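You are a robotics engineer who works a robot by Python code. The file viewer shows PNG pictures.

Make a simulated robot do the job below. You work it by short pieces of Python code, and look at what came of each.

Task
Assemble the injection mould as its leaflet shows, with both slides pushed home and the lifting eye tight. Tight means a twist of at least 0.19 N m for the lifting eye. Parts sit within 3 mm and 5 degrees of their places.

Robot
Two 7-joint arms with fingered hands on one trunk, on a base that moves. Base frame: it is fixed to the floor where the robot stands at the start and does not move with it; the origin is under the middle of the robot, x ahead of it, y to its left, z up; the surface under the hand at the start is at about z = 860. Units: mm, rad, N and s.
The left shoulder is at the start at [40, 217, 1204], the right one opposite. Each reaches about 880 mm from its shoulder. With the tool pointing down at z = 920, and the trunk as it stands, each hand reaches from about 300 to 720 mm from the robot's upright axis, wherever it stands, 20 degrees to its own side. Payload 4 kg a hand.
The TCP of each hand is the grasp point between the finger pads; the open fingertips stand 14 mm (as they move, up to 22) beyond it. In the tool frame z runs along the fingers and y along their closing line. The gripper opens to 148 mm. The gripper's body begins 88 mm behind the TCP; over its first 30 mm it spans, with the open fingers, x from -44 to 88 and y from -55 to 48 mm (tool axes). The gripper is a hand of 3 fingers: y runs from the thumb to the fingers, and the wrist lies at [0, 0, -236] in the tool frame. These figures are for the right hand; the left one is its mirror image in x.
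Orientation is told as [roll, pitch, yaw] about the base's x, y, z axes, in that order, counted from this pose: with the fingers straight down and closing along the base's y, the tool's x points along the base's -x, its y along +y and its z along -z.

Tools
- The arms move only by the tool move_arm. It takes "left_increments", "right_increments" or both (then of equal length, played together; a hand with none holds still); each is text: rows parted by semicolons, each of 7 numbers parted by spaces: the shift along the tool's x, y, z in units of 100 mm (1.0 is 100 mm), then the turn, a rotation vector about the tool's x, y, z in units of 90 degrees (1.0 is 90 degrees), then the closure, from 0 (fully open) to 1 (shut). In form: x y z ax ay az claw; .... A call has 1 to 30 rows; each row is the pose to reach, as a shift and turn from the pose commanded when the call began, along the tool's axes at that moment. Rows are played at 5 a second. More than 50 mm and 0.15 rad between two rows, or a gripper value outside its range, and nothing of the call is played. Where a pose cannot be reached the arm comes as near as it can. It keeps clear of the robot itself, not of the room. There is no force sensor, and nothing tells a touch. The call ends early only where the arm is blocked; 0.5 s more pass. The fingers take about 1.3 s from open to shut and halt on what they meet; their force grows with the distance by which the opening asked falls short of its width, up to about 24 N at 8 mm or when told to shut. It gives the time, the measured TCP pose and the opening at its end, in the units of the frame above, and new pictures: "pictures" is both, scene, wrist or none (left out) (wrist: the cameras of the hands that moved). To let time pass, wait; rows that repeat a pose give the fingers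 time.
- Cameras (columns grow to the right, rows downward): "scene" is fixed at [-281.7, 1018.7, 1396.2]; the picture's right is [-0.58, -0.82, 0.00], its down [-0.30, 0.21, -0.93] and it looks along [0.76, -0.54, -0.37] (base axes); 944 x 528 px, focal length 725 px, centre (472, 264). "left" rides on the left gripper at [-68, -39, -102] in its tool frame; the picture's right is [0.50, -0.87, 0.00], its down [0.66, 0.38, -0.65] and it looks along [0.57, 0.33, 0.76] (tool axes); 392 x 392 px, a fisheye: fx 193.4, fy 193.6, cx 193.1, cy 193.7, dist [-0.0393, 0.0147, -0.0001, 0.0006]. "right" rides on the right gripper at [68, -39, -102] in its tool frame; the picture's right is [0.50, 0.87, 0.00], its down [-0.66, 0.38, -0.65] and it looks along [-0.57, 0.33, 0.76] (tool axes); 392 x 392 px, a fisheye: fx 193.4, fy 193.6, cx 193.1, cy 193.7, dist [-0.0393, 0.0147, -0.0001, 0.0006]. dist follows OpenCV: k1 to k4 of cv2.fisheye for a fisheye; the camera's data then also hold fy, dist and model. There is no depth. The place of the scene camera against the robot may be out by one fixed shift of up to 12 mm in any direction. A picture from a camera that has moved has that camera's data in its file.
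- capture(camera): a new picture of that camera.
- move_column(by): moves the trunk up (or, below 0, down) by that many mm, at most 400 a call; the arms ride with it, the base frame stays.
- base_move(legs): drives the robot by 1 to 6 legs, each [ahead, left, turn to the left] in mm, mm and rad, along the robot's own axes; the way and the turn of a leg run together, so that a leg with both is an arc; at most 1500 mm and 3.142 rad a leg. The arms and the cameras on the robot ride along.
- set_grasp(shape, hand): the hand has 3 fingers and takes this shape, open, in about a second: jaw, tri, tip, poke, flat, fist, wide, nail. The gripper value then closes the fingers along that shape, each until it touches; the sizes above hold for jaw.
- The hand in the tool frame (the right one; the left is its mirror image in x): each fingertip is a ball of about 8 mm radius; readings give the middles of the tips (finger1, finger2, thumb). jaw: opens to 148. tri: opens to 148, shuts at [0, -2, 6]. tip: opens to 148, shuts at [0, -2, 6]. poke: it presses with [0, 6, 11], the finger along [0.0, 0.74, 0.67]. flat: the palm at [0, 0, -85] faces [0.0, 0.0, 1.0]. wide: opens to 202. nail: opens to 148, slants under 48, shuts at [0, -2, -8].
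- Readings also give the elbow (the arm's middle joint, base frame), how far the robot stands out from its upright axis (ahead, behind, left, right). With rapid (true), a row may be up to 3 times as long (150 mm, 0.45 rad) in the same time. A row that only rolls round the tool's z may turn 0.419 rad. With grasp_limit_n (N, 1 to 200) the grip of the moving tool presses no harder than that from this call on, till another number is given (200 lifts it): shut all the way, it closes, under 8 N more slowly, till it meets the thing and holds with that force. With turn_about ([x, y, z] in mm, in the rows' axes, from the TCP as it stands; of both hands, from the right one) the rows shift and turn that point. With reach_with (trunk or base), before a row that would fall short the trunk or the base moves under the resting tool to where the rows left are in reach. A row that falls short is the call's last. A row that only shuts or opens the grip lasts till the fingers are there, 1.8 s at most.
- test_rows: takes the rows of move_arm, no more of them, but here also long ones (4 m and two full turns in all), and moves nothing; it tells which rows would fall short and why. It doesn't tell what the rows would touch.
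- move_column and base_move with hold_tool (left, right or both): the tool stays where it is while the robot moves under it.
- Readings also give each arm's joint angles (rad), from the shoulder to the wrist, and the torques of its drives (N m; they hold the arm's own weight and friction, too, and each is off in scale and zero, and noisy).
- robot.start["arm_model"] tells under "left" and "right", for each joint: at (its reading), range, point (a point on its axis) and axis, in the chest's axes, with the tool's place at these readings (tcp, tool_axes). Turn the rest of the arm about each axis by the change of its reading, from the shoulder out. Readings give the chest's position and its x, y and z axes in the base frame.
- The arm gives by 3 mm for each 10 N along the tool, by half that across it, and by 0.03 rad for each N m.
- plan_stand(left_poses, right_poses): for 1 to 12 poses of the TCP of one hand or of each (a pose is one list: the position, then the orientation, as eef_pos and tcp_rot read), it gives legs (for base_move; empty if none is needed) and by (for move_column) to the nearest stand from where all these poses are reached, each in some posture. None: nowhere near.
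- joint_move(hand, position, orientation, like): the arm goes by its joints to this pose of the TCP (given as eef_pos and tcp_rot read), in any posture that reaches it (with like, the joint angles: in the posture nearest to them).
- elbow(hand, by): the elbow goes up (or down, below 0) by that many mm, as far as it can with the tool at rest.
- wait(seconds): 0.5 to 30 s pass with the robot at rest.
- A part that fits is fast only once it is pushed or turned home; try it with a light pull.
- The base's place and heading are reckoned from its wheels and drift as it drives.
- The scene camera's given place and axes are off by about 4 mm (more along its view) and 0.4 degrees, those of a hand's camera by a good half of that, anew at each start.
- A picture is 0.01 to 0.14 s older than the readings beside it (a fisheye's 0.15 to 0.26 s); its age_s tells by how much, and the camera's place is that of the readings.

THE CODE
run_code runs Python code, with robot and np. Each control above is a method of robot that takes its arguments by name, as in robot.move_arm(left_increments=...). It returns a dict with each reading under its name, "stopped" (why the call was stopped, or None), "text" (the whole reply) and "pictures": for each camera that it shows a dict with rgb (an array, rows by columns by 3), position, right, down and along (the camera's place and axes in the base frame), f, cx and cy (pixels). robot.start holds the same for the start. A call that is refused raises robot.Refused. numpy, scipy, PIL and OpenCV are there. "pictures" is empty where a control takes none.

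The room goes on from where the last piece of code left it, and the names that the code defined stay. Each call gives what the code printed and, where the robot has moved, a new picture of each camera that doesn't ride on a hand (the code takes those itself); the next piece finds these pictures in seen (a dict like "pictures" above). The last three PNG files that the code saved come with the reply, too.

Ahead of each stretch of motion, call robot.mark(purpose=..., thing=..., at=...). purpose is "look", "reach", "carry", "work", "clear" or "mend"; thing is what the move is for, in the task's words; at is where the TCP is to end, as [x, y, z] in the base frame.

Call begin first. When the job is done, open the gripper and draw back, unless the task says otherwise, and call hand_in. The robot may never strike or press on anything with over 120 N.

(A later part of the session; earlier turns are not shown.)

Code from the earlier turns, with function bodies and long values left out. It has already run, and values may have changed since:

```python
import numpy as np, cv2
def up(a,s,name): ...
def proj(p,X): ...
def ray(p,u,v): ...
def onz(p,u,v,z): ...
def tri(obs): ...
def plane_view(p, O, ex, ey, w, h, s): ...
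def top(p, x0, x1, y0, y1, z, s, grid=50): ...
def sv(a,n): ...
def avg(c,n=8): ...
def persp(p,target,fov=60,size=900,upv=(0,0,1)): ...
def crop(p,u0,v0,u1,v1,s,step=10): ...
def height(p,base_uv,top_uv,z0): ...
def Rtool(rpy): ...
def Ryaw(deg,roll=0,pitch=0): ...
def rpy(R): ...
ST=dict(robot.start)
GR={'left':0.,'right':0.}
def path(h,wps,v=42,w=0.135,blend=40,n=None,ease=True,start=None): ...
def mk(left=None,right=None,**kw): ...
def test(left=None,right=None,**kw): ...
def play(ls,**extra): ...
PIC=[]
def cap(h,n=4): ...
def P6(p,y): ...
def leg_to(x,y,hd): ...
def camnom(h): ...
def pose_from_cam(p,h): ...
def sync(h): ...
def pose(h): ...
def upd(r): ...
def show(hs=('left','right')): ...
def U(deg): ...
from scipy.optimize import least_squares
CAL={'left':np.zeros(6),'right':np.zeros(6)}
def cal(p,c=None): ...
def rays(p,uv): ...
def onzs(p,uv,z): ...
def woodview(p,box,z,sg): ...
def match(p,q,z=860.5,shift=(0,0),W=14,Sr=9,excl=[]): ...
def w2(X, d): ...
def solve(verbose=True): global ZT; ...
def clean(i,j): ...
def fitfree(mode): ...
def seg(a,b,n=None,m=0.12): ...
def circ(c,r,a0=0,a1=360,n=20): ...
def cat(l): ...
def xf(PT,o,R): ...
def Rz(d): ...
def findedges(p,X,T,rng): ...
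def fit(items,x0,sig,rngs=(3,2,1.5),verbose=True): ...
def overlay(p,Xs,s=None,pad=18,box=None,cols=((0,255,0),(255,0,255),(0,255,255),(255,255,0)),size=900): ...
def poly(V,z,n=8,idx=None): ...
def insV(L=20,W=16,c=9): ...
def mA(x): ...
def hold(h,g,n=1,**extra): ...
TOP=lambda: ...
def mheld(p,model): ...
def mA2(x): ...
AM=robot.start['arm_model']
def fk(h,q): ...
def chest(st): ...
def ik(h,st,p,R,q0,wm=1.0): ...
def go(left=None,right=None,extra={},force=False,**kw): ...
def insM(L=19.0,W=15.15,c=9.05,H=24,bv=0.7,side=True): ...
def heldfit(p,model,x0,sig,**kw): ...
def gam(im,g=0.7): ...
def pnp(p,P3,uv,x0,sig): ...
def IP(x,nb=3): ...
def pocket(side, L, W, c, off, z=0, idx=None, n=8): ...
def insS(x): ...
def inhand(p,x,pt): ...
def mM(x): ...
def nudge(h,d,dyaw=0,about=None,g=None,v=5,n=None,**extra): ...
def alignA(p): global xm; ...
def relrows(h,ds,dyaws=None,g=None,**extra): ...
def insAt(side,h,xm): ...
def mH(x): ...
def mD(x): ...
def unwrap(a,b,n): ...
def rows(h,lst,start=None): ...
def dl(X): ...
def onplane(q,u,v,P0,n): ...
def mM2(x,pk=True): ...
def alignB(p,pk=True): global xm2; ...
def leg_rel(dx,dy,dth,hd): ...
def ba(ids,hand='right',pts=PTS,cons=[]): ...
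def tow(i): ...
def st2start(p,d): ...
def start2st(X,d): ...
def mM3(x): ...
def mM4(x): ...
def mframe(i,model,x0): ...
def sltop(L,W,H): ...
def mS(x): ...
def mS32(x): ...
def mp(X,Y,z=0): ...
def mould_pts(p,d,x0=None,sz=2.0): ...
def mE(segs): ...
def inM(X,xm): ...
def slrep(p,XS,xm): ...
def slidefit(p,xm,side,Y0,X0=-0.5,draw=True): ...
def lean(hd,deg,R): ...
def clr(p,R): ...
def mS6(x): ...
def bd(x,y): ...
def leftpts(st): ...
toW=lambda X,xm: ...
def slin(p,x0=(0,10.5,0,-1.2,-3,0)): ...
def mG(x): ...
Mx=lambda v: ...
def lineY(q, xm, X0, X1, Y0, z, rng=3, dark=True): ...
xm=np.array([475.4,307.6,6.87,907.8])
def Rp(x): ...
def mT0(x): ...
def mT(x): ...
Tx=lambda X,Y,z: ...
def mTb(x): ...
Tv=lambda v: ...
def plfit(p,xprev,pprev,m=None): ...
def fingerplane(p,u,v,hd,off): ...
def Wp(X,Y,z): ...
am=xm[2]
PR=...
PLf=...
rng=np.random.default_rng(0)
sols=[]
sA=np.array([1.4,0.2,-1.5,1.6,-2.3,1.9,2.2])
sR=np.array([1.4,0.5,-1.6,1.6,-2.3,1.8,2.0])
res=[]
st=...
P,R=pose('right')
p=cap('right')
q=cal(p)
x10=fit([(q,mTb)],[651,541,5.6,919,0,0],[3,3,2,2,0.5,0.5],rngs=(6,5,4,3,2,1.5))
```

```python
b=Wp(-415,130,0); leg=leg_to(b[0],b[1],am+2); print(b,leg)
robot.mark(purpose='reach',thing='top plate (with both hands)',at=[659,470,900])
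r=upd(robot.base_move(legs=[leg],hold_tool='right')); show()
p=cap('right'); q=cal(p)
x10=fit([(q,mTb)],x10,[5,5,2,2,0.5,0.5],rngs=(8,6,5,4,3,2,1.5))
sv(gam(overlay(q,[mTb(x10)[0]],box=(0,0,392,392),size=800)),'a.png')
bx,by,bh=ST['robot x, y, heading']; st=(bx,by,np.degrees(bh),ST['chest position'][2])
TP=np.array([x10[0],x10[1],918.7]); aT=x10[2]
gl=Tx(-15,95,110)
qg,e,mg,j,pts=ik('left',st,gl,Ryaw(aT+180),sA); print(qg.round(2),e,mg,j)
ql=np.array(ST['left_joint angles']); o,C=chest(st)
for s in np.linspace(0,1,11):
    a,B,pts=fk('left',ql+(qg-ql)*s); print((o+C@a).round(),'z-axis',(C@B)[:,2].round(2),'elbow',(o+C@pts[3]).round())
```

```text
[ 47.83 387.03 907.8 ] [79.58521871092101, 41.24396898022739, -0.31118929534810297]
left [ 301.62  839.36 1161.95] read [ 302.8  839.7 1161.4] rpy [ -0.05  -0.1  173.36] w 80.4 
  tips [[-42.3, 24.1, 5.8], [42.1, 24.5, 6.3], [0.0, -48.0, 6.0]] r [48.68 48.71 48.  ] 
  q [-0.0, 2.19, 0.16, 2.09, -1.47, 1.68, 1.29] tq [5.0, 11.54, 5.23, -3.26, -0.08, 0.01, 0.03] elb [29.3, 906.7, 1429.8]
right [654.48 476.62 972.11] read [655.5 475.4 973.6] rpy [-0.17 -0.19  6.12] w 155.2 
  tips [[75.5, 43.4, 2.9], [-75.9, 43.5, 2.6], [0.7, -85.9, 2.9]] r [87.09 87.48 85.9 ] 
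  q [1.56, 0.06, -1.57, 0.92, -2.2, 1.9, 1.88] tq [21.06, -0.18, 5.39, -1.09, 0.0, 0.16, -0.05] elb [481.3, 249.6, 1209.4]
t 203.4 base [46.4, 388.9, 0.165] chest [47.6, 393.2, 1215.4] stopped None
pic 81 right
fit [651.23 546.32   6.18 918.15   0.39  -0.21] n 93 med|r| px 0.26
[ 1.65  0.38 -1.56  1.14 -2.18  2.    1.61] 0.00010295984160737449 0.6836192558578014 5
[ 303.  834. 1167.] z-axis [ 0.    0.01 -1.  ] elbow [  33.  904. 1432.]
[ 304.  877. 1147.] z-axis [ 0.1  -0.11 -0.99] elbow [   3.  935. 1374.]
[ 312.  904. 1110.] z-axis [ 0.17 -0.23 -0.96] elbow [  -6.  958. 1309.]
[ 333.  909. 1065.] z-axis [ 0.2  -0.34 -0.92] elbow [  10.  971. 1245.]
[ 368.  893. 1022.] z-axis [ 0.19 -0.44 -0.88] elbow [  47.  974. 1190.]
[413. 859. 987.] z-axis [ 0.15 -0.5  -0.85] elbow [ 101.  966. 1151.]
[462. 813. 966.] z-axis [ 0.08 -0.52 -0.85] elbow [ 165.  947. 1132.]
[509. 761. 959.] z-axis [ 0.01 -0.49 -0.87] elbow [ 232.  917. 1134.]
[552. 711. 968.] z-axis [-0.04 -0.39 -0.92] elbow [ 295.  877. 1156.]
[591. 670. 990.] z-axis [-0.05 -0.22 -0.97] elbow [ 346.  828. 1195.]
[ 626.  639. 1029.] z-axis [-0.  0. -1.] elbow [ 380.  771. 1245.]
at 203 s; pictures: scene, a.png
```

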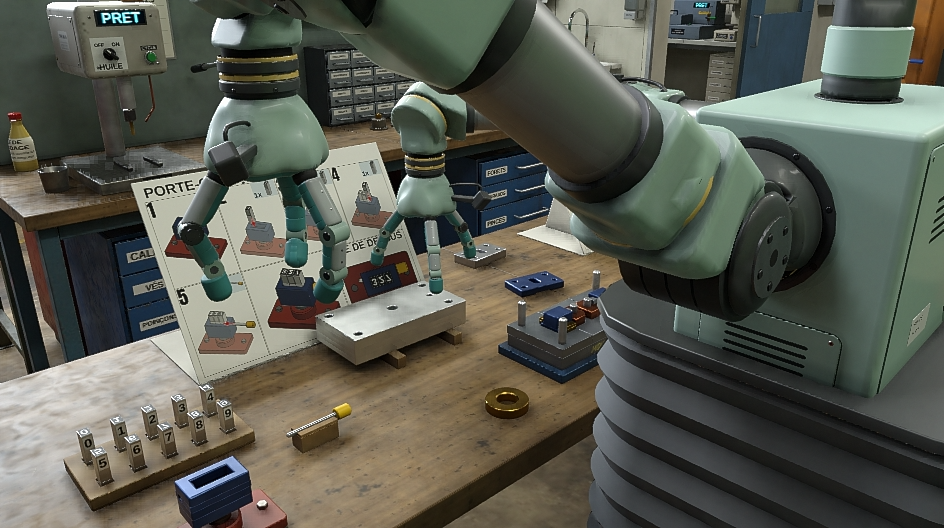

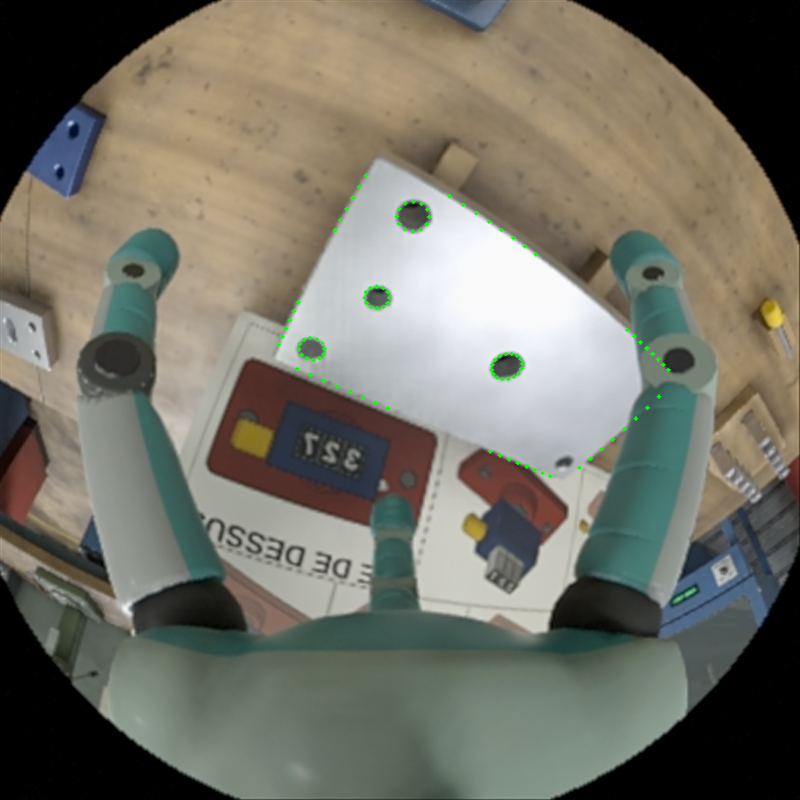

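```python
gl=Tx(-45,120,195)
qg,e,mg,j,pts=ik('left',st,gl,Ryaw(aT+180),sA); print(qg.round(2),e,mg,j)
zs=[(o+C@fk('left',ql+(qg-ql)*s)[0]).round() for s in np.linspace(0,1,11)]; print(np.array(zs).tolist())
robot.mark(purpose='reach',thing='top plate (left hand)',at=Tx(0,72,-18).tolist())
try:
    r=robot.joint_move(hand='left',position=gl.tolist(),orientation=rpy(Ryaw(aT+180)).tolist(),like=qg.tolist()); upd(r); show()
    pl=cap('left'); up(gam(pl['rgb']),2.2,'a.png')
except robot.Refused as e: print('refused',e)
```

```text
[ 1.82  0.47 -1.59  1.25 -2.13  2.15  1.56] 9.727898189537103e-05 0.7154831962377965 6
[[303.0, 834.0, 1167.0], [299.0, 874.0, 1151.0], [304.0, 897.0, 1121.0], [324.0, 900.0, 1085.0], [357.0, 885.0, 1051.0], [400.0, 853.0, 1027.0], [447.0, 812.0, 1017.0], [492.0, 766.0, 1021.0], [531.0, 722.0, 1039.0], [565.0, 687.0, 1069.0], [594.0, 661.0, 1114.0]]
left [ 593.82  662.78 1113.23] read [ 594.4  661.  1114.1] rpy [   0.19    0.17 -173.6 ] w 80.4 
  tips [[-42.3, 24.1, 5.8], [42.1, 24.5, 6.3], [0.0, -48.0, 6.0]] r [48.68 48.71 48.  ] 
  q [1.83, 0.46, -1.58, 1.26, -2.13, 2.15, 1.58] tq [18.85, -0.91, 6.01, -0.92, -0.13, 0.13, 0.02] elb [350.1, 797.9, 1302.1]
right [654.46 476.42 973.17] read [655.5 476.2 972.5] rpy [-0.22 -0.19  6.01] w 155.2 
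  tips [[75.5, 43.4, 2.9], [-75.9, 43.5, 2.6], [0.7, -85.9, 2.9]] r [87.09 87.48 85.9 ] 
  q [1.56, 0.06, -1.57, 0.93, -2.2, 1.9, 1.89] tq [20.82, 0.33, 5.53, -0.66, -0.08, 0.1, 0.01] elb [479.1, 251.8, 1213.8]
t 207.8 base [46.4, 388.8, 0.165] chest [52.4, 391.6, 1215.8] stopped None
pic 82 left
at 208 s; pictures: scene, a.png
```

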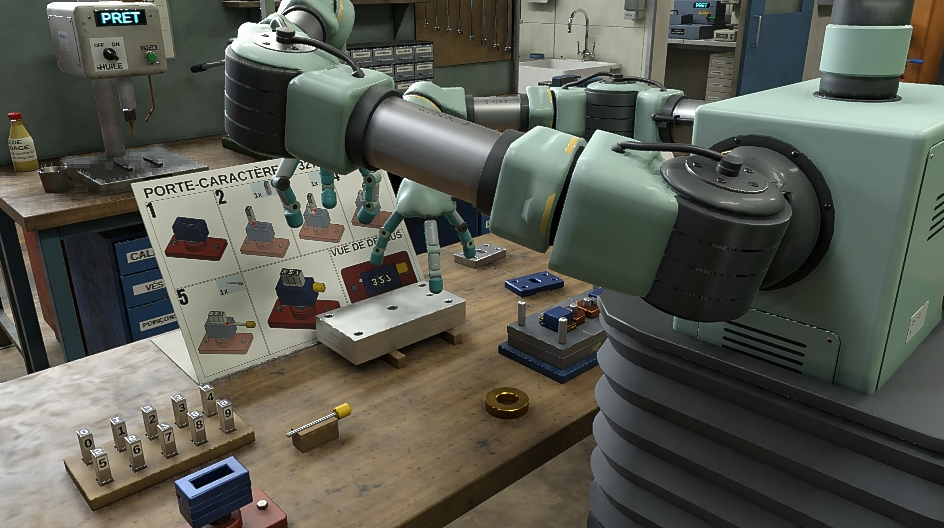

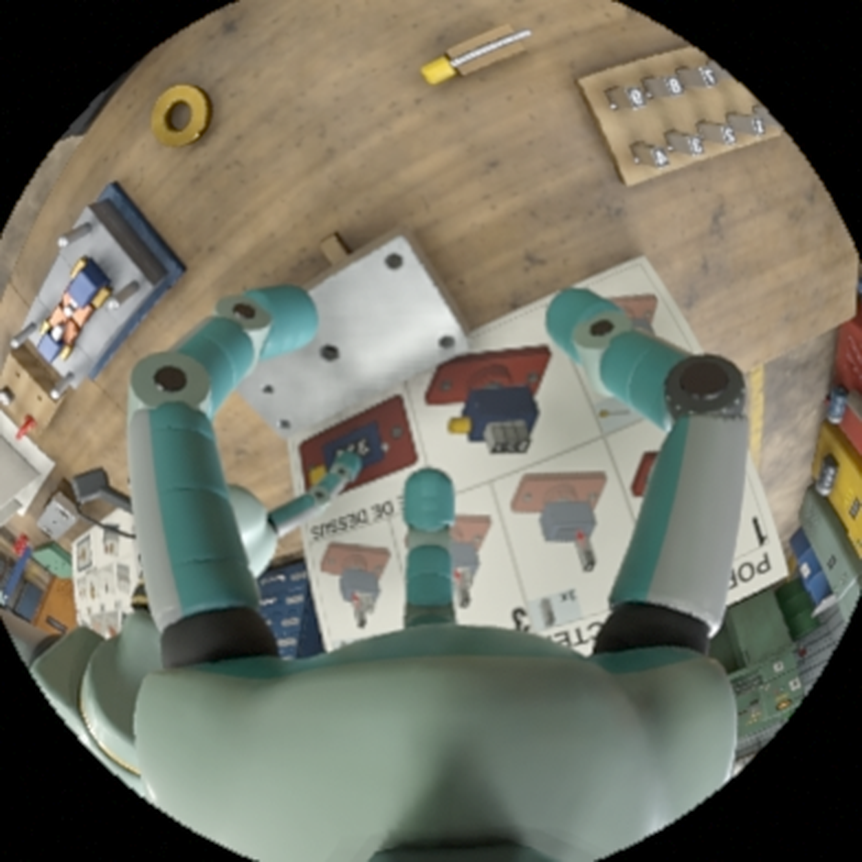

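```python
RL=Ryaw(aT+180); RR=Ryaw(aT)
wl=[(Tx(-5,84,95),RL,0.1),(Tx(-1,77,38),RL,0.0,25)]; wr=[(Tx(-2,-77,38),RR,0.25)]
test(left=wl,right=wr)
go(left=wl,right=wr)
pr=cap('right'); pl=cap('left'); qr=cal(pr); qL=cal(pl)
def mTs(sg):
    def m(x):
        l=[seg([55,sg*100,0],[55,sg*60,0],6),seg([55,sg*20,0],[55,-sg*20,0],6),seg([-55,sg*100,0],[-55,sg*55,0],6),seg([-50,sg*105.3,0],[50,sg*105.3,0],12),circ([0,0,0],8.2,n=16)]
        l+=[circ([0.1,-75,0],5.5,n=12),circ([-39.9,-80.6,0],6.5,n=12),circ([40,-89.5,0],6.5,n=12)] if sg<0 else [circ([-39.9,89.3,0],6.5,n=12),circ([40,89.3,0],6.5,n=12)]
        return xf(cat(l),[x[0],x[1],x[3]],Rp(x))
    return m
mTr,mTl=mTs(-1),mTs(1)
xr=fit([(qr,mTr)],x10,[3,3,2,2,0.5,0.5],rngs=(5,4,3,2,1.5)); xl=fit([(qL,mTl)],x10,[4,4,2,3,1,1],rngs=(8,6,5,4,3,2,1.5))
for pp,xx in((pr,xr),(pl,xl),(pl,xr)): print('tcp in plate',Rp(xx).T@(pp['tcp0']-[xx[0],xx[1],xx[3]]))
tl=pl['tcp0']+pl['tips']@pl['R0'].T; tr=pr['tcp0']+pr['tips']@pr['R0'].T
sv(gam(np.hstack([overlay(qL,[mTl(xl)[0],tl,tr],box=(0,0,392,392),size=900),overlay(qr,[mTr(xr)[0],tl,tr],box=(0,0,392,392),size=900)])),'a.png'); print(CAL)
```

```text
[7, 7] every row is in reach
left fingertips at the last pose, as now bent (base frame): [[602.0, 593.0, 951.0], [685.0, 602.0, 951.0], [636.0, 669.0, 951.0]]
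right fingertips at the last pose, as now bent (base frame): [[580.0, 504.0, 954.0], [729.0, 520.0, 954.0], [669.0, 384.0, 953.0]]
left [642.79 619.58 955.46] read [643.2 620.3 956.6] rpy [  -0.13   -0.38 -174.13] w 148.0 
  tips [[-70.9, 41.4, 5.6], [71.8, 40.7, 5.8], [-0.2, -82.0, 6.3]] r [82.1  82.53 82.  ] 
  q [1.54, 0.29, -1.57, 1.03, -2.19, 1.88, 1.65] tq [20.24, 0.85, 5.34, 0.53, -0.1, 0.09, 0.03] elb [392.3, 743.6, 1205.6]
right [658.17 469.43 955.81] read [658.1 468.5 956.8] rpy [-0.06 -0.13  5.98] w 151.2 
  tips [[71.5, 41.8, 5.4], [-72.6, 42.4, 4.8], [0.1, -84.3, 4.4]] r [82.82 84.07 84.3 ] 
  q [1.54, 0.08, -1.57, 0.93, -2.2, 1.87, 1.89] tq [20.85, -0.21, 5.51, -0.75, -0.09, 0.1, 0.0] elb [482.1, 245.9, 1201.3]
t 210.1 base [46.4, 388.8, 0.165] chest [52.7, 391.3, 1215.8] stopped None
pic 83 right
pic 84 left
fit [651.11 546.05   6.15 917.56  -0.39  -0.7 ] n 79 med|r| px 0.39
fit [652.58 546.41   6.43 914.11  -0.77  -1.93] n 70 med|r| px 0.28
tcp in plate [ -0.73 -77.2   37.74]
tcp in plate [-0.13 73.24 42.37]
tcp in plate [ 0.07 73.74 38.4 ]
{'left': array([-1.19, -1.7 , -0.9 ,  0.08, -0.12, -0.15]), 'right': array([ 0.01,  0.36, -0.29, -0.31, -0.  , -0.09])}
at 210 s; pictures: scene, a.png
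```

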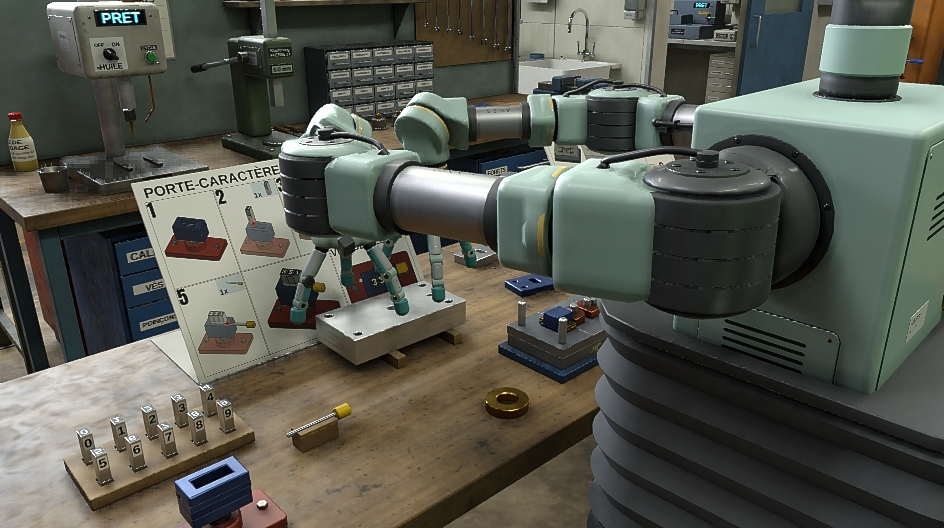

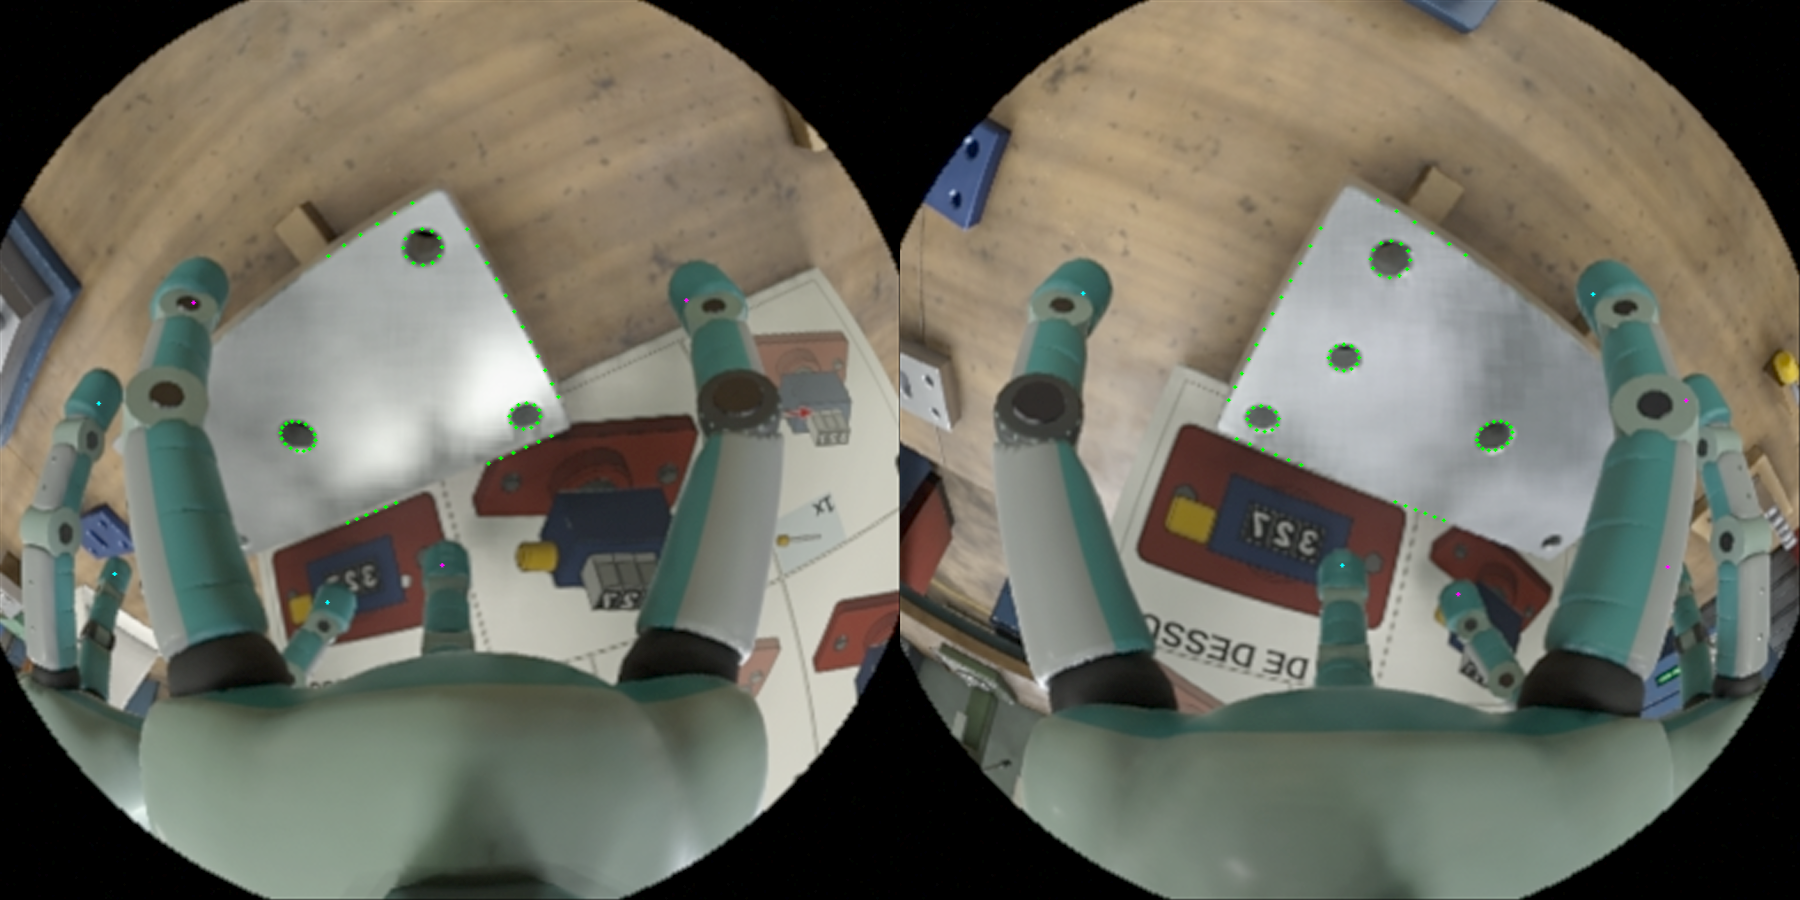

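```python
aT=6.2
def both(dl,dr=None,gl=None,gr=None,**extra):
    dr=dl if dr is None else dr; ls={}
    for h,ds,g in(('left',dl,gl),('right',dr,gr)):
        P,R=pose(h); gs=g if isinstance(g,(list,tuple)) else [GR[h] if g is None else g]*len(ds)
        ls[h]=[(P+np.array(d,float),R,gg) for d,gg in zip(ds,gs)]
    return play(ls,**extra)
zs=[6,16,28,40,49,54,55]
both([Tv([0,2*min(1,z/16),-z]) for z in zs],[Tv([0.3,1*min(1,z/16),-z]) for z in zs],gl=0.0,gr=0.26)
def hold2(gl,gr,n,**extra):
    r=robot.move_arm(left_increments='; '.join(['0 0 0 0 0 0 %.4f'%gl]*n),right_increments='; '.join(['0 0 0 0 0 0 %.4f'%gr]*n),**extra); GR['left']=gl; GR['right']=gr; upd(r); show(); return r
pr=cap('right'); pl=cap('left'); qr=cal(pr); qL=cal(pl)
xr=fit([(qr,mTr)],xr,[3,3,2,2,0.5,0.5],rngs=(5,4,3,2,1.5)); xl=fit([(qL,mTl)],xl,[4,4,2,3,1,1],rngs=(8,6,5,4,3,2,1.5))
ok=True
for pp,xx in((pr,xr),(pl,xl),(pl,xr)):
    v=Rp(xx).T@(pp['tcp0']-[xx[0],xx[1],xx[3]]); print('tcp in plate',v); ok&=abs(v[0])<4 and v[2]<-10
if ok: hold2(1,1,16,grasp_limit_n=200)
pr=cap('right'); pl=cap('left'); qr=cal(pr); qL=cal(pl)
xr=fit([(qr,mTr)],xr,[3,3,2,2,0.5,0.5],rngs=(5,4,3,2,1.5)); xl=fit([(qL,mTl)],xl,[4,4,2,3,1,1],rngs=(8,6,5,4,3,2,1.5))
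for pp,xx in((pr,xr),(pl,xl),(pl,xr)): print('tcp in plate',Rp(xx).T@(pp['tcp0']-[xx[0],xx[1],xx[3]]))
sv(gam(np.hstack([overlay(qL,[mTl(xl)[0]],box=(0,0,392,392),size=900),overlay(qr,[mTr(xr)[0]],box=(0,0,392,392),size=900)])),'a.png')
```

```text
left [641.96 622.41 901.87] read [642.2 622.2 902.6] rpy [  -0.11   -0.39 -174.16] w 148.0 
  tips [[-70.9, 41.4, 5.6], [71.8, 40.7, 5.8], [-0.2, -82.0, 6.3]] r [82.1  82.53 82.  ] 
  q [1.44, 0.28, -1.57, 1.01, -2.21, 1.78, 1.68] tq [19.65, 0.7, 5.52, 0.69, -0.15, 0.0, 0.07] elb [387.3, 739.6, 1173.7]
right [659.6  471.73 900.7 ] read [659.3 471.2 902.4] rpy [-0.08 -0.21  5.99] w 148.1 
  tips [[72.2, 41.0, 5.8], [-71.7, 40.8, 6.2], [-0.3, -83.0, 5.7]] r [83.03 82.5  83.  ] 
  q [1.44, 0.06, -1.57, 0.88, -2.22, 1.78, 1.91] tq [20.15, -0.75, 5.24, -0.72, -0.04, -0.01, -0.04] elb [478.2, 256.4, 1168.3]
t 211.8 base [46.4, 388.8, 0.165] chest [52.7, 391.4, 1215.8] stopped None
pic 85 right
pic 86 left
fit [652.43 547.34   5.81 916.69  -0.37  -1.14] n 82 med|r| px 0.42
fit [652.3  546.09   6.15 911.54   0.18  -1.58] n 70 med|r| px 0.22
tcp in plate [ -0.85 -75.84 -16.47]
tcp in plate [-2.38 76.96 -9.85]
tcp in plate [ -3.1   75.84 -14.28]
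pic 87 right
pic 88 left
fit [652.58 547.97   5.84 916.11  -0.17  -1.77] n 82 med|r| px 0.30
fit [652.31 546.12   6.17 911.55   0.23  -1.54] n 70 med|r| px 0.24
tcp in plate [ -1.25 -76.51 -15.62]
tcp in plate [-2.35 76.93 -9.93]
tcp in plate [ -3.42  75.18 -13.91]
at 212 s; pictures: scene, a.png
```

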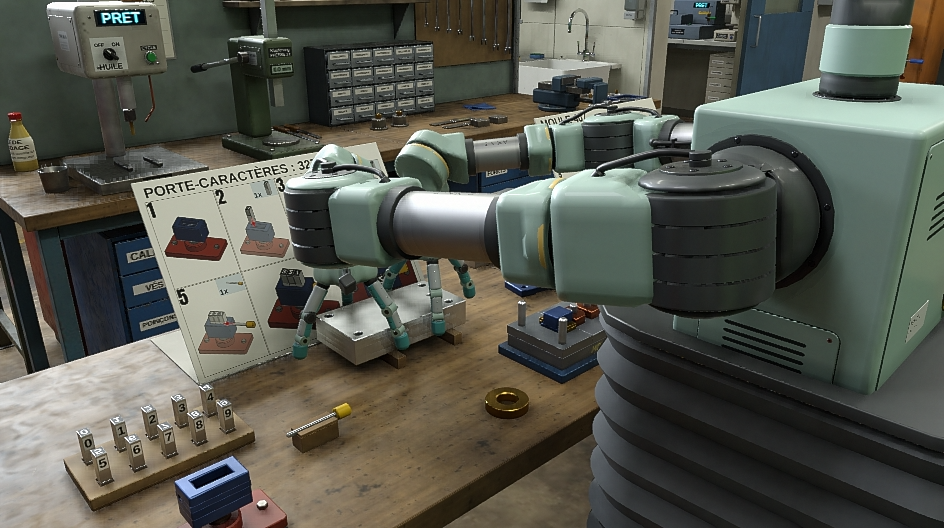

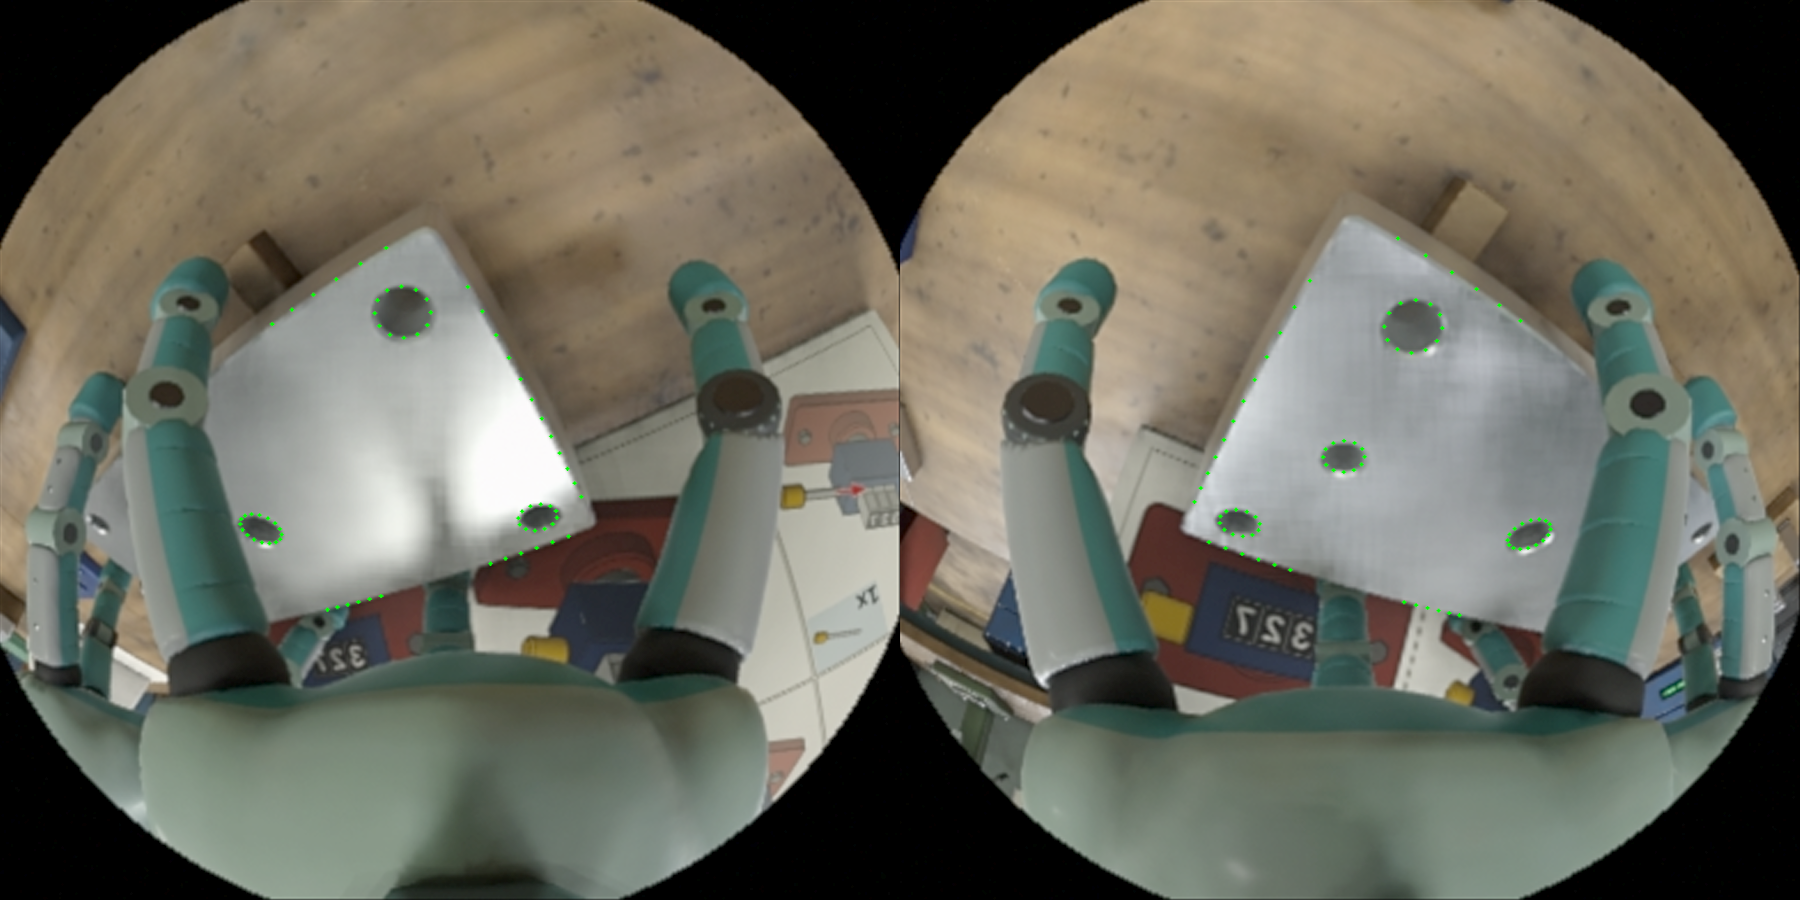

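```python
HP={'NR':(-39.9,-80.5,6.5),'FR':(40,-89.3,6.5),'NL':(-39.9,89.3,6.5),'FL':(40,89.3,6.5),'C':(0,0,8.2),'E':(0.1,-75,5.5)}
def holeobs(p,x,keys):
    q=cal(p); out={}
    for k in keys:
        a,b,r0=HP[k]; m=lambda y:xf(circ([y[0],y[1],0],y[2],n=28),[x[0],x[1],x[3]],Rp(x))
        y=fit([(q,m)],[a,b,r0],[2,2,0.7],rngs=(3,2,1.5),verbose=False)
        out[k]=(proj(q,(np.array([x[0],x[1],x[3]])+Rp(x)@[y[0],y[1],0])[None])[0],y[2])
    return out
obs=[]
for i,keys,m in((81,['NR','FR','C','E','FL'],mTr),(83,['NR','FR','C','E','FL'],mTr),(85,['NR','FR','C','E'],mTr),(82,['NL','FL','C','E','FR'],mTl),(84,['NL','FL','C'],mTl),(86,['NL','FL','C'],mTl)):
    pp=PIC[i]; x_=fit([(cal(pp),m)],xl if pp['hand']=='left' and i>82 else x10,[4,4,2,3,1,1],rngs=(6,5,4,3,2,1.5),verbose=False)
    o_=holeobs(pp,x_,keys); obs.append((pp,o_)); print(i,x_.round(1),{k:round(v[1],1) for k,v in o_.items()})
def resid(y):
    x=[*y[:4],0,0]; cl=y[4:10]; cr=y[10:16]; sc_=y[16]; r=[(cl-CAL['left'])/np.array([3,3,3,.5,.5,.5]),(cr-CAL['right'])/np.array([.5,.5,.5,.15,.15,.15]),[(sc_-1)/0.01]]
    for n,(pp,o_) in enumerate(obs):
        d=y[17+3*n:20+3*n]; q=cal(pp,cl if pp['hand']=='left' else cr); r.append(d/0.8)
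        X=np.array([[HP[k][0]*sc_,HP[k][1]*sc_,0] for k in o_])@Rp(x).T+[x[0],x[1],x[3]]+d
        r.append(((proj(q,X)-np.array([v[0] for v in o_.values()]))/0.3).ravel())
    return np.concatenate(r)
s=least_squares(resid,np.r_[651.5,546.3,6.2,918,CAL['left'],CAL['right'],1,np.zeros(18)],loss='soft_l1'); print(s.x[:4],s.x[4:10],s.x[10:16],s.x[16],s.x[17:].round(1),np.std(s.fun))
```

```text
81 [651.1 546.3   6.2 918.1   0.    0.2] {'NR': np.float64(6.5), 'FR': np.float64(6.5), 'C': np.float64(8.1), 'E': np.float64(5.3), 'FL': np.float64(5.9)}
83 [651.1 546.1   6.1 916.9  -0.9  -1.8] {'NR': np.float64(6.4), 'FR': np.float64(6.1), 'C': np.float64(7.7), 'E': np.float64(5.2), 'FL': np.float64(5.8)}
85 [652.6 548.    5.9 916.1  -0.1  -1.9] {'NR': np.float64(6.4), 'FR': np.float64(6.4), 'C': np.float64(7.7), 'E': np.float64(5.1)}
82 [652.8 550.7   6.4 915.    1.8   0.2] {'NL': np.float64(5.9), 'FL': np.float64(5.6), 'C': np.float64(7.3), 'E': np.float64(4.2), 'FR': np.float64(4.9)}
84 [652.6 546.4   6.4 913.9  -0.9  -2.2] {'NL': np.float64(6.5), 'FL': np.float64(6.4), 'C': np.float64(7.9)}
86 [652.3 546.1   6.2 911.5   0.2  -1.5] {'NL': np.float64(6.4), 'FL': np.float64(6.1), 'C': np.float64(7.7)}
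[651.06 546.34   5.99 918.1 ] [-0.97 -2.55 -4.71 -0.49 -0.41  0.27] [ 0.02  0.33 -0.22 -0.38  0.09 -0.1 ] 1.001958354284788 [-0.3  0.1  0.3 -0.1 -0.5 -0.   0.5  0.4 -0.1  0.4  0.4 -0.1 -0.2 -0.7  0.5 -0.2  0.1 -0.7] 0.8014002365708065
at 212 s; pictures: none, as the robot has not moved
```

```python
CAL['left']=s.x[4:10].copy(); CAL['right']=s.x[10:16].copy()
xp=np.array([*s.x[:4],0,0])
def platefit(ps,x0,sig=(4,4,2,4,2,2),rough=True):
    # hole based fit with both cameras
    O=[]
    for pp in ps:
        rt=pp['hand']=='right'
        x_=fit([(cal(pp),mTr if rt else mTl)],x0,[4,4,2,3,1,1],rngs=(7,6,5,4,3,2,1.5),verbose=False)
        O.append((cal(pp),holeobs(pp,x_,['NR','FR','C','E'] if rt else ['NL','FL','C'])))
    def rs(x):
        r=[(x-x0)/np.array(sig)]
        for q,o_ in O:
            X=np.array([[*HP[k][:2],0] for k in o_])*1.002@Rp(x).T+[x[0],x[1],x[3]]
            r.append(((proj(q,X)-np.array([v[0] for v in o_.values()]))/0.4).ravel())
        return np.concatenate(r)
    s=least_squares(rs,x0); print('plate',s.x,'rms',np.std(s.fun[6:]*0.4).round(2),*[(pp['hand'],(Rp(s.x).T@(pp['tcp0']-s.x[[0,1,3]])).round(1).tolist()) for pp in ps]); return s.x
platefit([pr,pl],xp)
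hold2(1,1,16,grasp_limit_n=200)
pr=cap('right'); pl=cap('left'); xp=platefit([pr,pl],xp)
sv(gam(np.hstack([overlay(cal(pl),[mTl(xp)[0]],box=(0,0,392,392),size=900),overlay(cal(pr),[mTr(xp)[0]],box=(0,0,392,392),size=900)])),'a.png')
```

```text
plate [651.12 546.6    6.07 917.83  -0.44  -0.01] rms 0.43 ('right', [0.5, -75.2, -17.7]) ('left', [-1.1, 76.5, -15.4])
left [641.54 618.15 903.06] read [643.2 617.3 903. ] rpy [   0.23   -0.43 -174.35] w 93.4 
  tips [[-58.2, 26.4, 7.0], [62.2, 29.0, 8.4], [0.2, -37.2, 6.3]] r [63.91 68.63 37.2 ] 
  q [1.44, 0.28, -1.57, 1.01, -2.21, 1.78, 1.68] tq [19.67, 5.63, 3.01, -1.39, -1.66, 0.58, -0.02] elb [387.7, 740.2, 1168.3]
right [657.25 475.5  901.36] read [658.7 474.8 902.1] rpy [ 0.19 -0.11  6.28] w 96.4 
  tips [[59.7, 29.0, 6.8], [-61.2, 29.1, 7.3], [0.6, -41.9, 6.4]] r [66.37 67.77 41.9 ] 
  q [1.44, 0.05, -1.57, 0.87, -2.22, 1.78, 1.91] tq [20.05, 3.88, 3.54, -1.97, -0.99, 0.6, -0.04] elb [479.0, 259.2, 1169.6]
t 220.2 base [46.4, 388.8, 0.165] chest [53.0, 391.3, 1216.1] stopped None
pic 89 right
pic 90 left
plate [650.46 545.63   5.8  918.73   0.28  -1.15] rms 0.37 ('right', [-0.7, -70.5, -17.0]) ('left', [-1.9, 73.0, -16.0])
at 220 s; pictures: scene, a.png
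```

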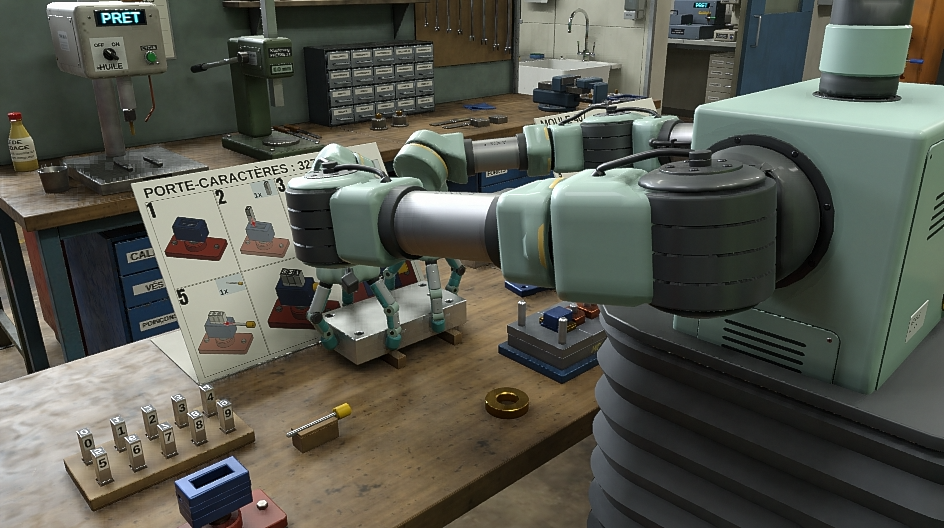

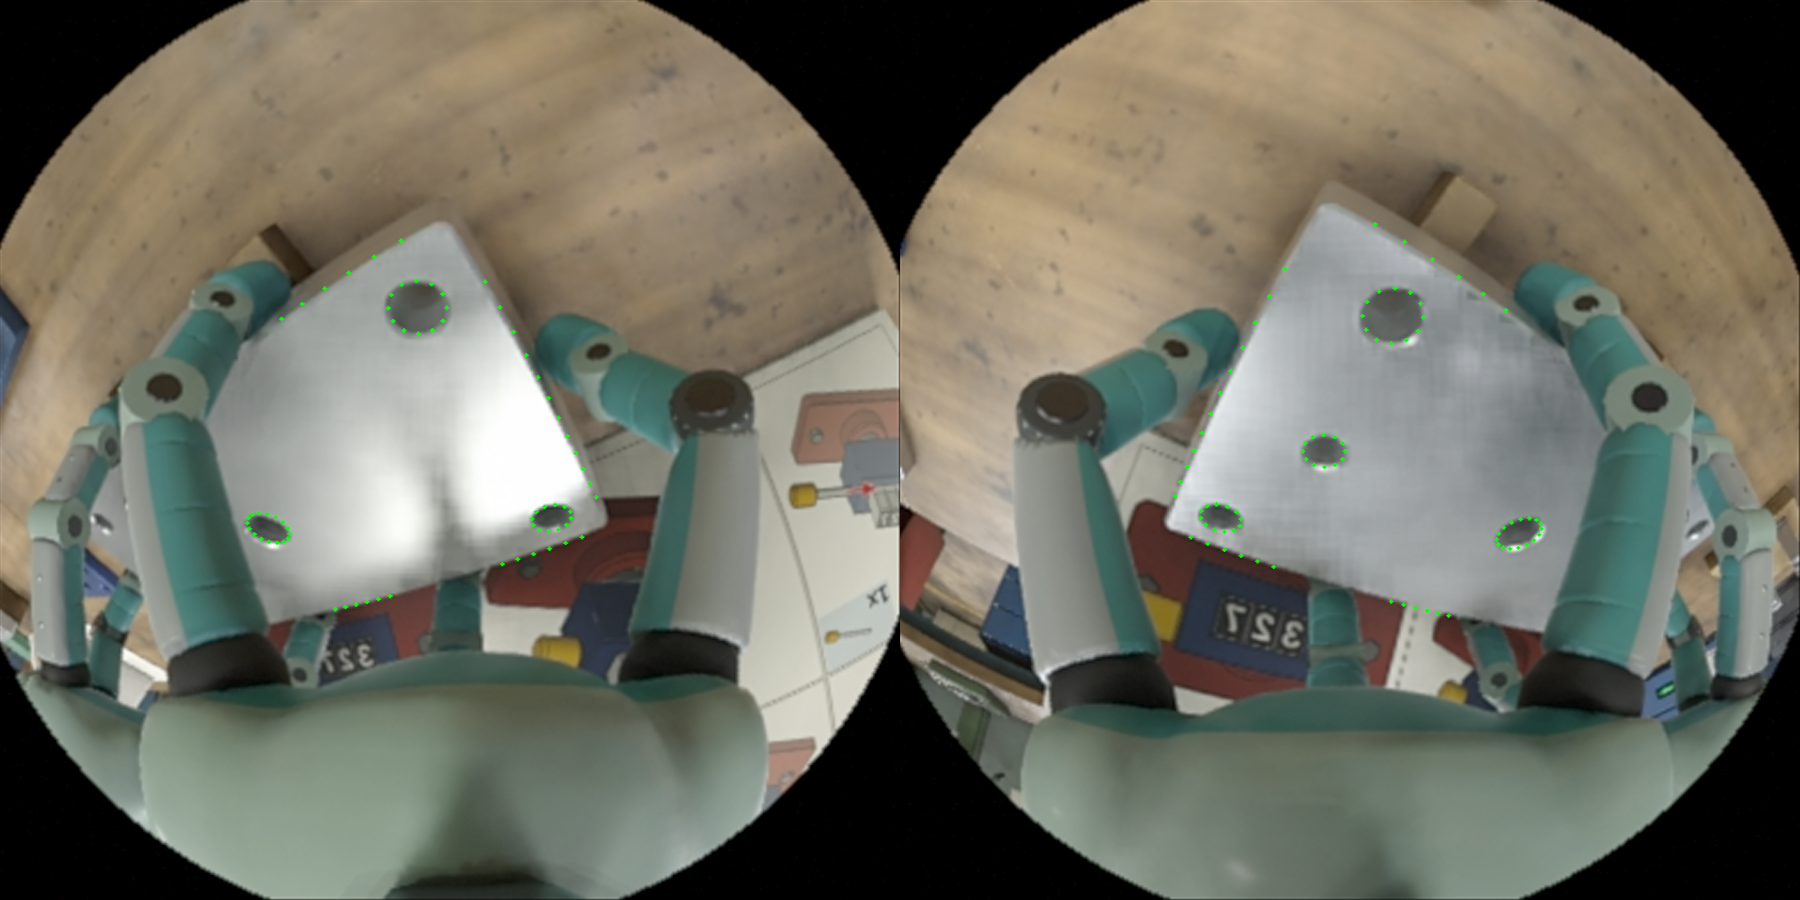

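```python
robot.mark(purpose='carry',thing='top plate',at=Wp(0,-72,22).tolist())
both([Tv([-z*0.15,0,z]) for z in(3,7,12,18,23,26)],gl=1.0,gr=1.0)
pr=cap('right'); pl=cap('left'); xp2=platefit([pr,pl],xp+[-4,0,0,22,0,0])
sv(gam(np.hstack([overlay(cal(pl),[mTl(xp2)[0]],box=(0,0,392,392),size=900),overlay(cal(pr),[mTr(xp2)[0]],box=(0,0,392,392),size=900)])),'a.png')
```

```text
left [636.55 618.02 922.72] read [637.6 618.5 923.7] rpy [  -0.32   -0.65 -174.16] w 94.0 
  tips [[-58.1, 25.9, 8.9], [61.2, 27.1, 8.2], [0.5, -38.3, 6.4]] r [63.61 66.93 38.3 ] 
  q [1.48, 0.3, -1.58, 1.07, -2.2, 1.83, 1.7] tq [25.56, 5.22, 5.85, -1.31, -1.37, 0.54, -0.14] elb [385.8, 748.7, 1186.6]
right [655.38 475.49 921.36] read [655.9 474.5 920.3] rpy [-0.13  0.21  6.47] w 94.2 
  tips [[58.4, 30.3, 6.9], [-60.3, 30.4, 7.2], [-0.1, -41.0, 6.1]] r [65.79 67.53 41.  ] 
  q [1.48, 0.07, -1.58, 0.93, -2.21, 1.82, 1.92] tq [26.38, 5.62, 5.6, -2.51, -1.41, 0.59, 0.03] elb [478.6, 249.1, 1183.4]
t 222.0 base [46.3, 388.8, 0.165] chest [54.7, 391.8, 1215.9] stopped None
pic 91 right
pic 92 left
plate [646.74 546.46   6.68 937.99   0.31  -0.47] rms 0.53 ('right', [0.2, -71.6, -16.2]) ('left', [-1.9, 72.2, -15.6])
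at 222 s; pictures: scene, a.png
```

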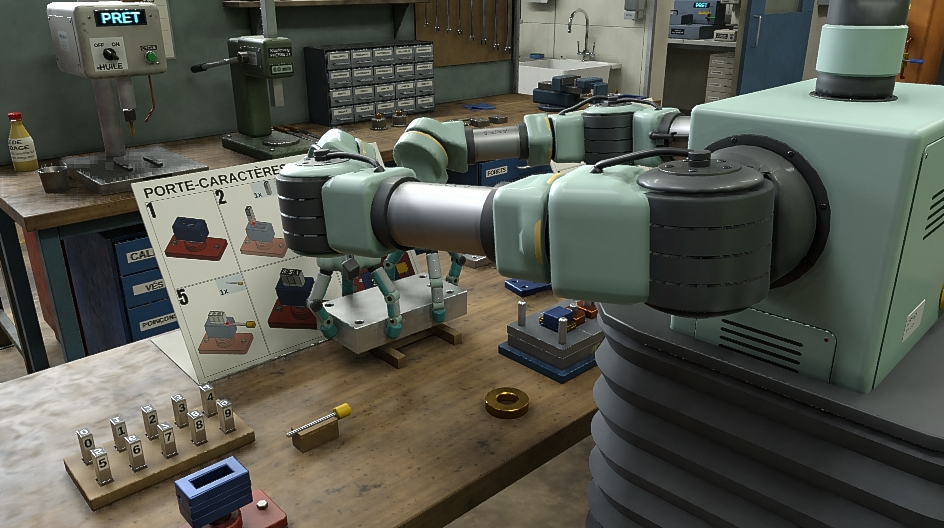

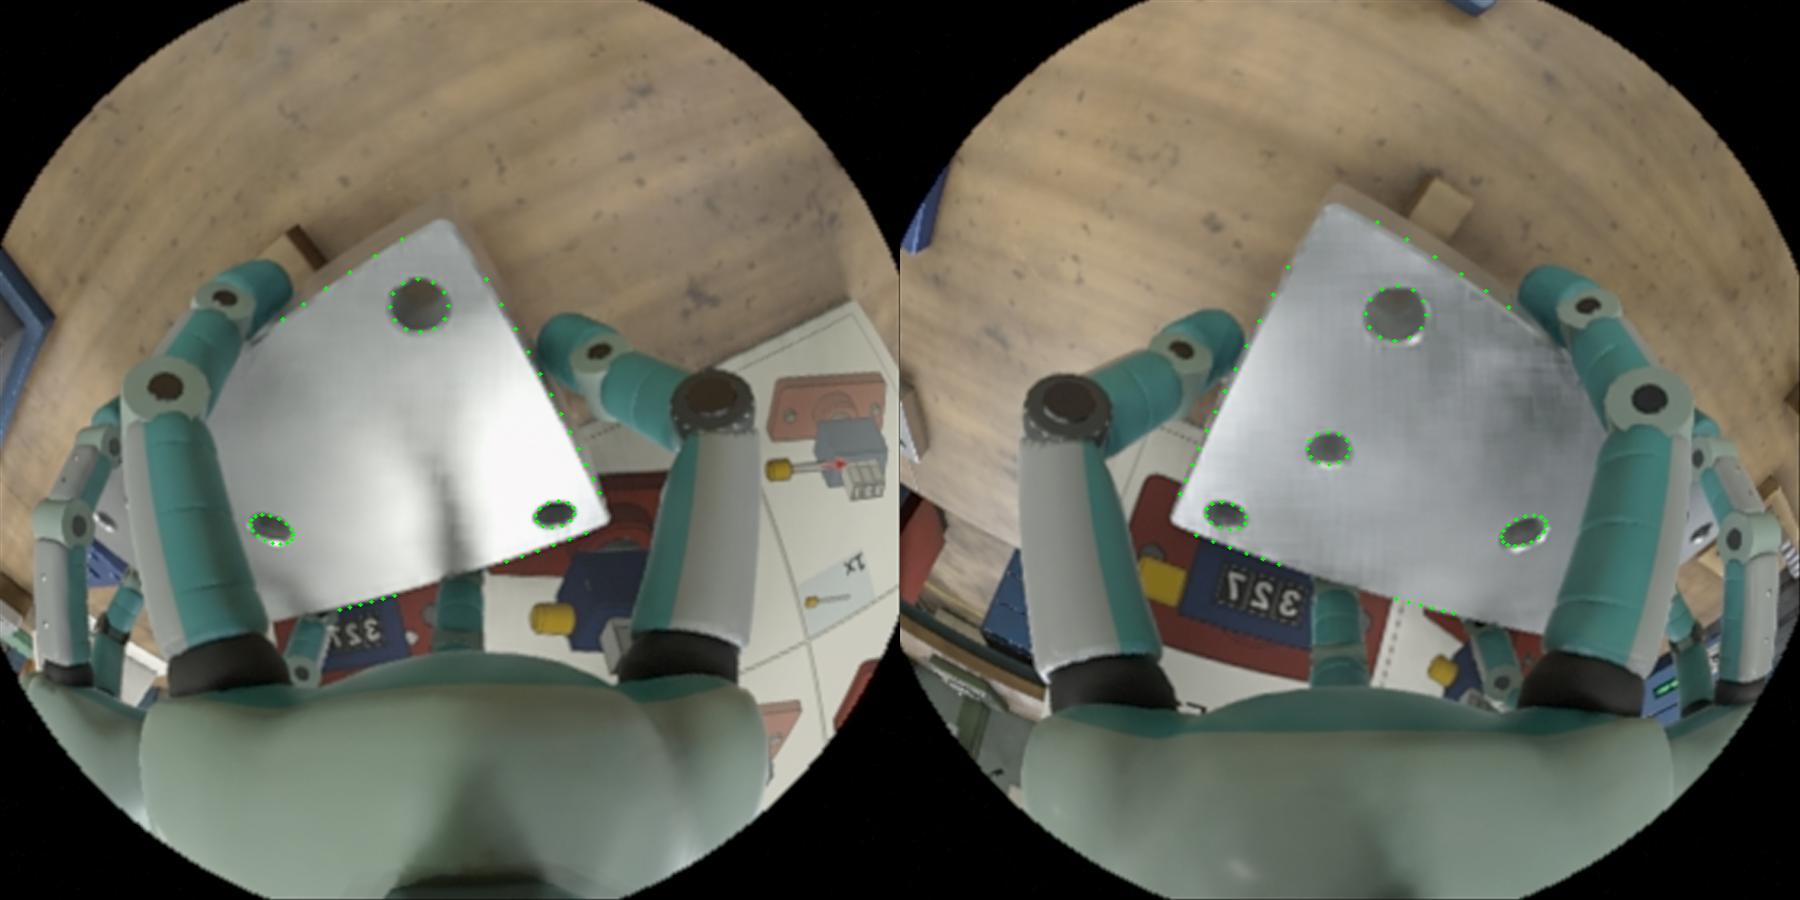

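```python
RC={'left':Ryaw(-174.15,-0.12,-0.38),'right':Ryaw(5.99,-0.07,-0.17)}   # commanded orientations (unloaded)
def plate_rows(c0,lst):
    ls={}
    for h in('left','right'):
        P=pose(h)[0]; l=[(c+dR@(P-c0),dR@RC[h],g) for c,dR,g in lst]; ls[h]=(rows(h,l,start=(P,RC[h])),l)
    return ls
def plate_play(c0,lst,dry=False,**extra):
    ls=plate_rows(c0,lst); kw={h+'_increments':v[0] for h,v in ls.items()}
    t=robot.test_rows(**kw)['text']
    if dry or 'short' in t: print(t); return None
    r=robot.move_arm(**kw,**extra)
    for h in ls: RC[h]=ls[h][1][-1][1]; GR[h]=ls[h][1][-1][2]
    upd(r); show()
    if r['stopped']: print(r['text'])
    return r
# mould in the new frame, checked in the left picture taken on the way in
q82=cal(PIC[82]); xmn=np.array([477.1,310.0,7.5,907.8])
xmn=mould_pts(PIC[82],[((-40,89.3,37),(63/2.2-.3,241/2.2-.3)),((40,89.3,37),(114/2.2-.3,303/2.2-.3)),((-39.9,-80.5,37),(19/2.2-.3,341/2.2-.3)),((40,-89.3,37),(59/2.2-.3,391/2.2-.3))],x0=xmn,sz=0.3)
c0=xp2[[0,1,3]]; c1=np.array([477.1,310.0,907.8+37+15+38.5]); dyaw=7.5-xp2[2]
l=path('right',[(c0+(c1-c0)*[0.12,0.08,0]+[0,0,68],Rz(dyaw*0.2),1.0,14),(c1+[0,0,6],Rz(dyaw),1.0,22),(c1,Rz(dyaw),1.0,6)],start=(c0,np.eye(3)),blend=45)
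print(len(l),[a.round().tolist() for a,b,c in l])
plate_play(c0,l,dry=True)
```

```text
mould [476.68 317.27   7.66 907.35] res [ 0.7 -0.5  0.6 -0.6 -1.2  0.8 -1.1  1.3]
20 [[645.0, 545.0, 945.0], [641.0, 541.0, 958.0], [637.0, 537.0, 970.0], [633.0, 533.0, 982.0], [628.0, 527.0, 992.0], [621.0, 519.0, 999.0], [611.0, 505.0, 1004.0], [600.0, 489.0, 1006.0], [588.0, 471.0, 1006.0], [575.0, 453.0, 1005.0], [563.0, 436.0, 1005.0], [551.0, 418.0, 1005.0], [539.0, 400.0, 1005.0], [527.0, 382.0, 1005.0], [515.0, 365.0, 1005.0], [502.0, 347.0, 1005.0], [492.0, 331.0, 1004.0], [484.0, 320.0, 1004.0], [477.0, 310.0, 1000.0], [477.0, 310.0, 998.0]]
every row is in reach
left fingertips at the last pose, as now bent (base frame): [[412.0, 353.0, 979.0], [531.0, 366.0, 979.0], [462.0, 423.0, 981.0]]
right fingertips at the last pose, as now bent (base frame): [[426.0, 256.0, 981.0], [544.0, 271.0, 981.0], [493.0, 192.0, 981.0]]
at 222 s; pictures: scene
```

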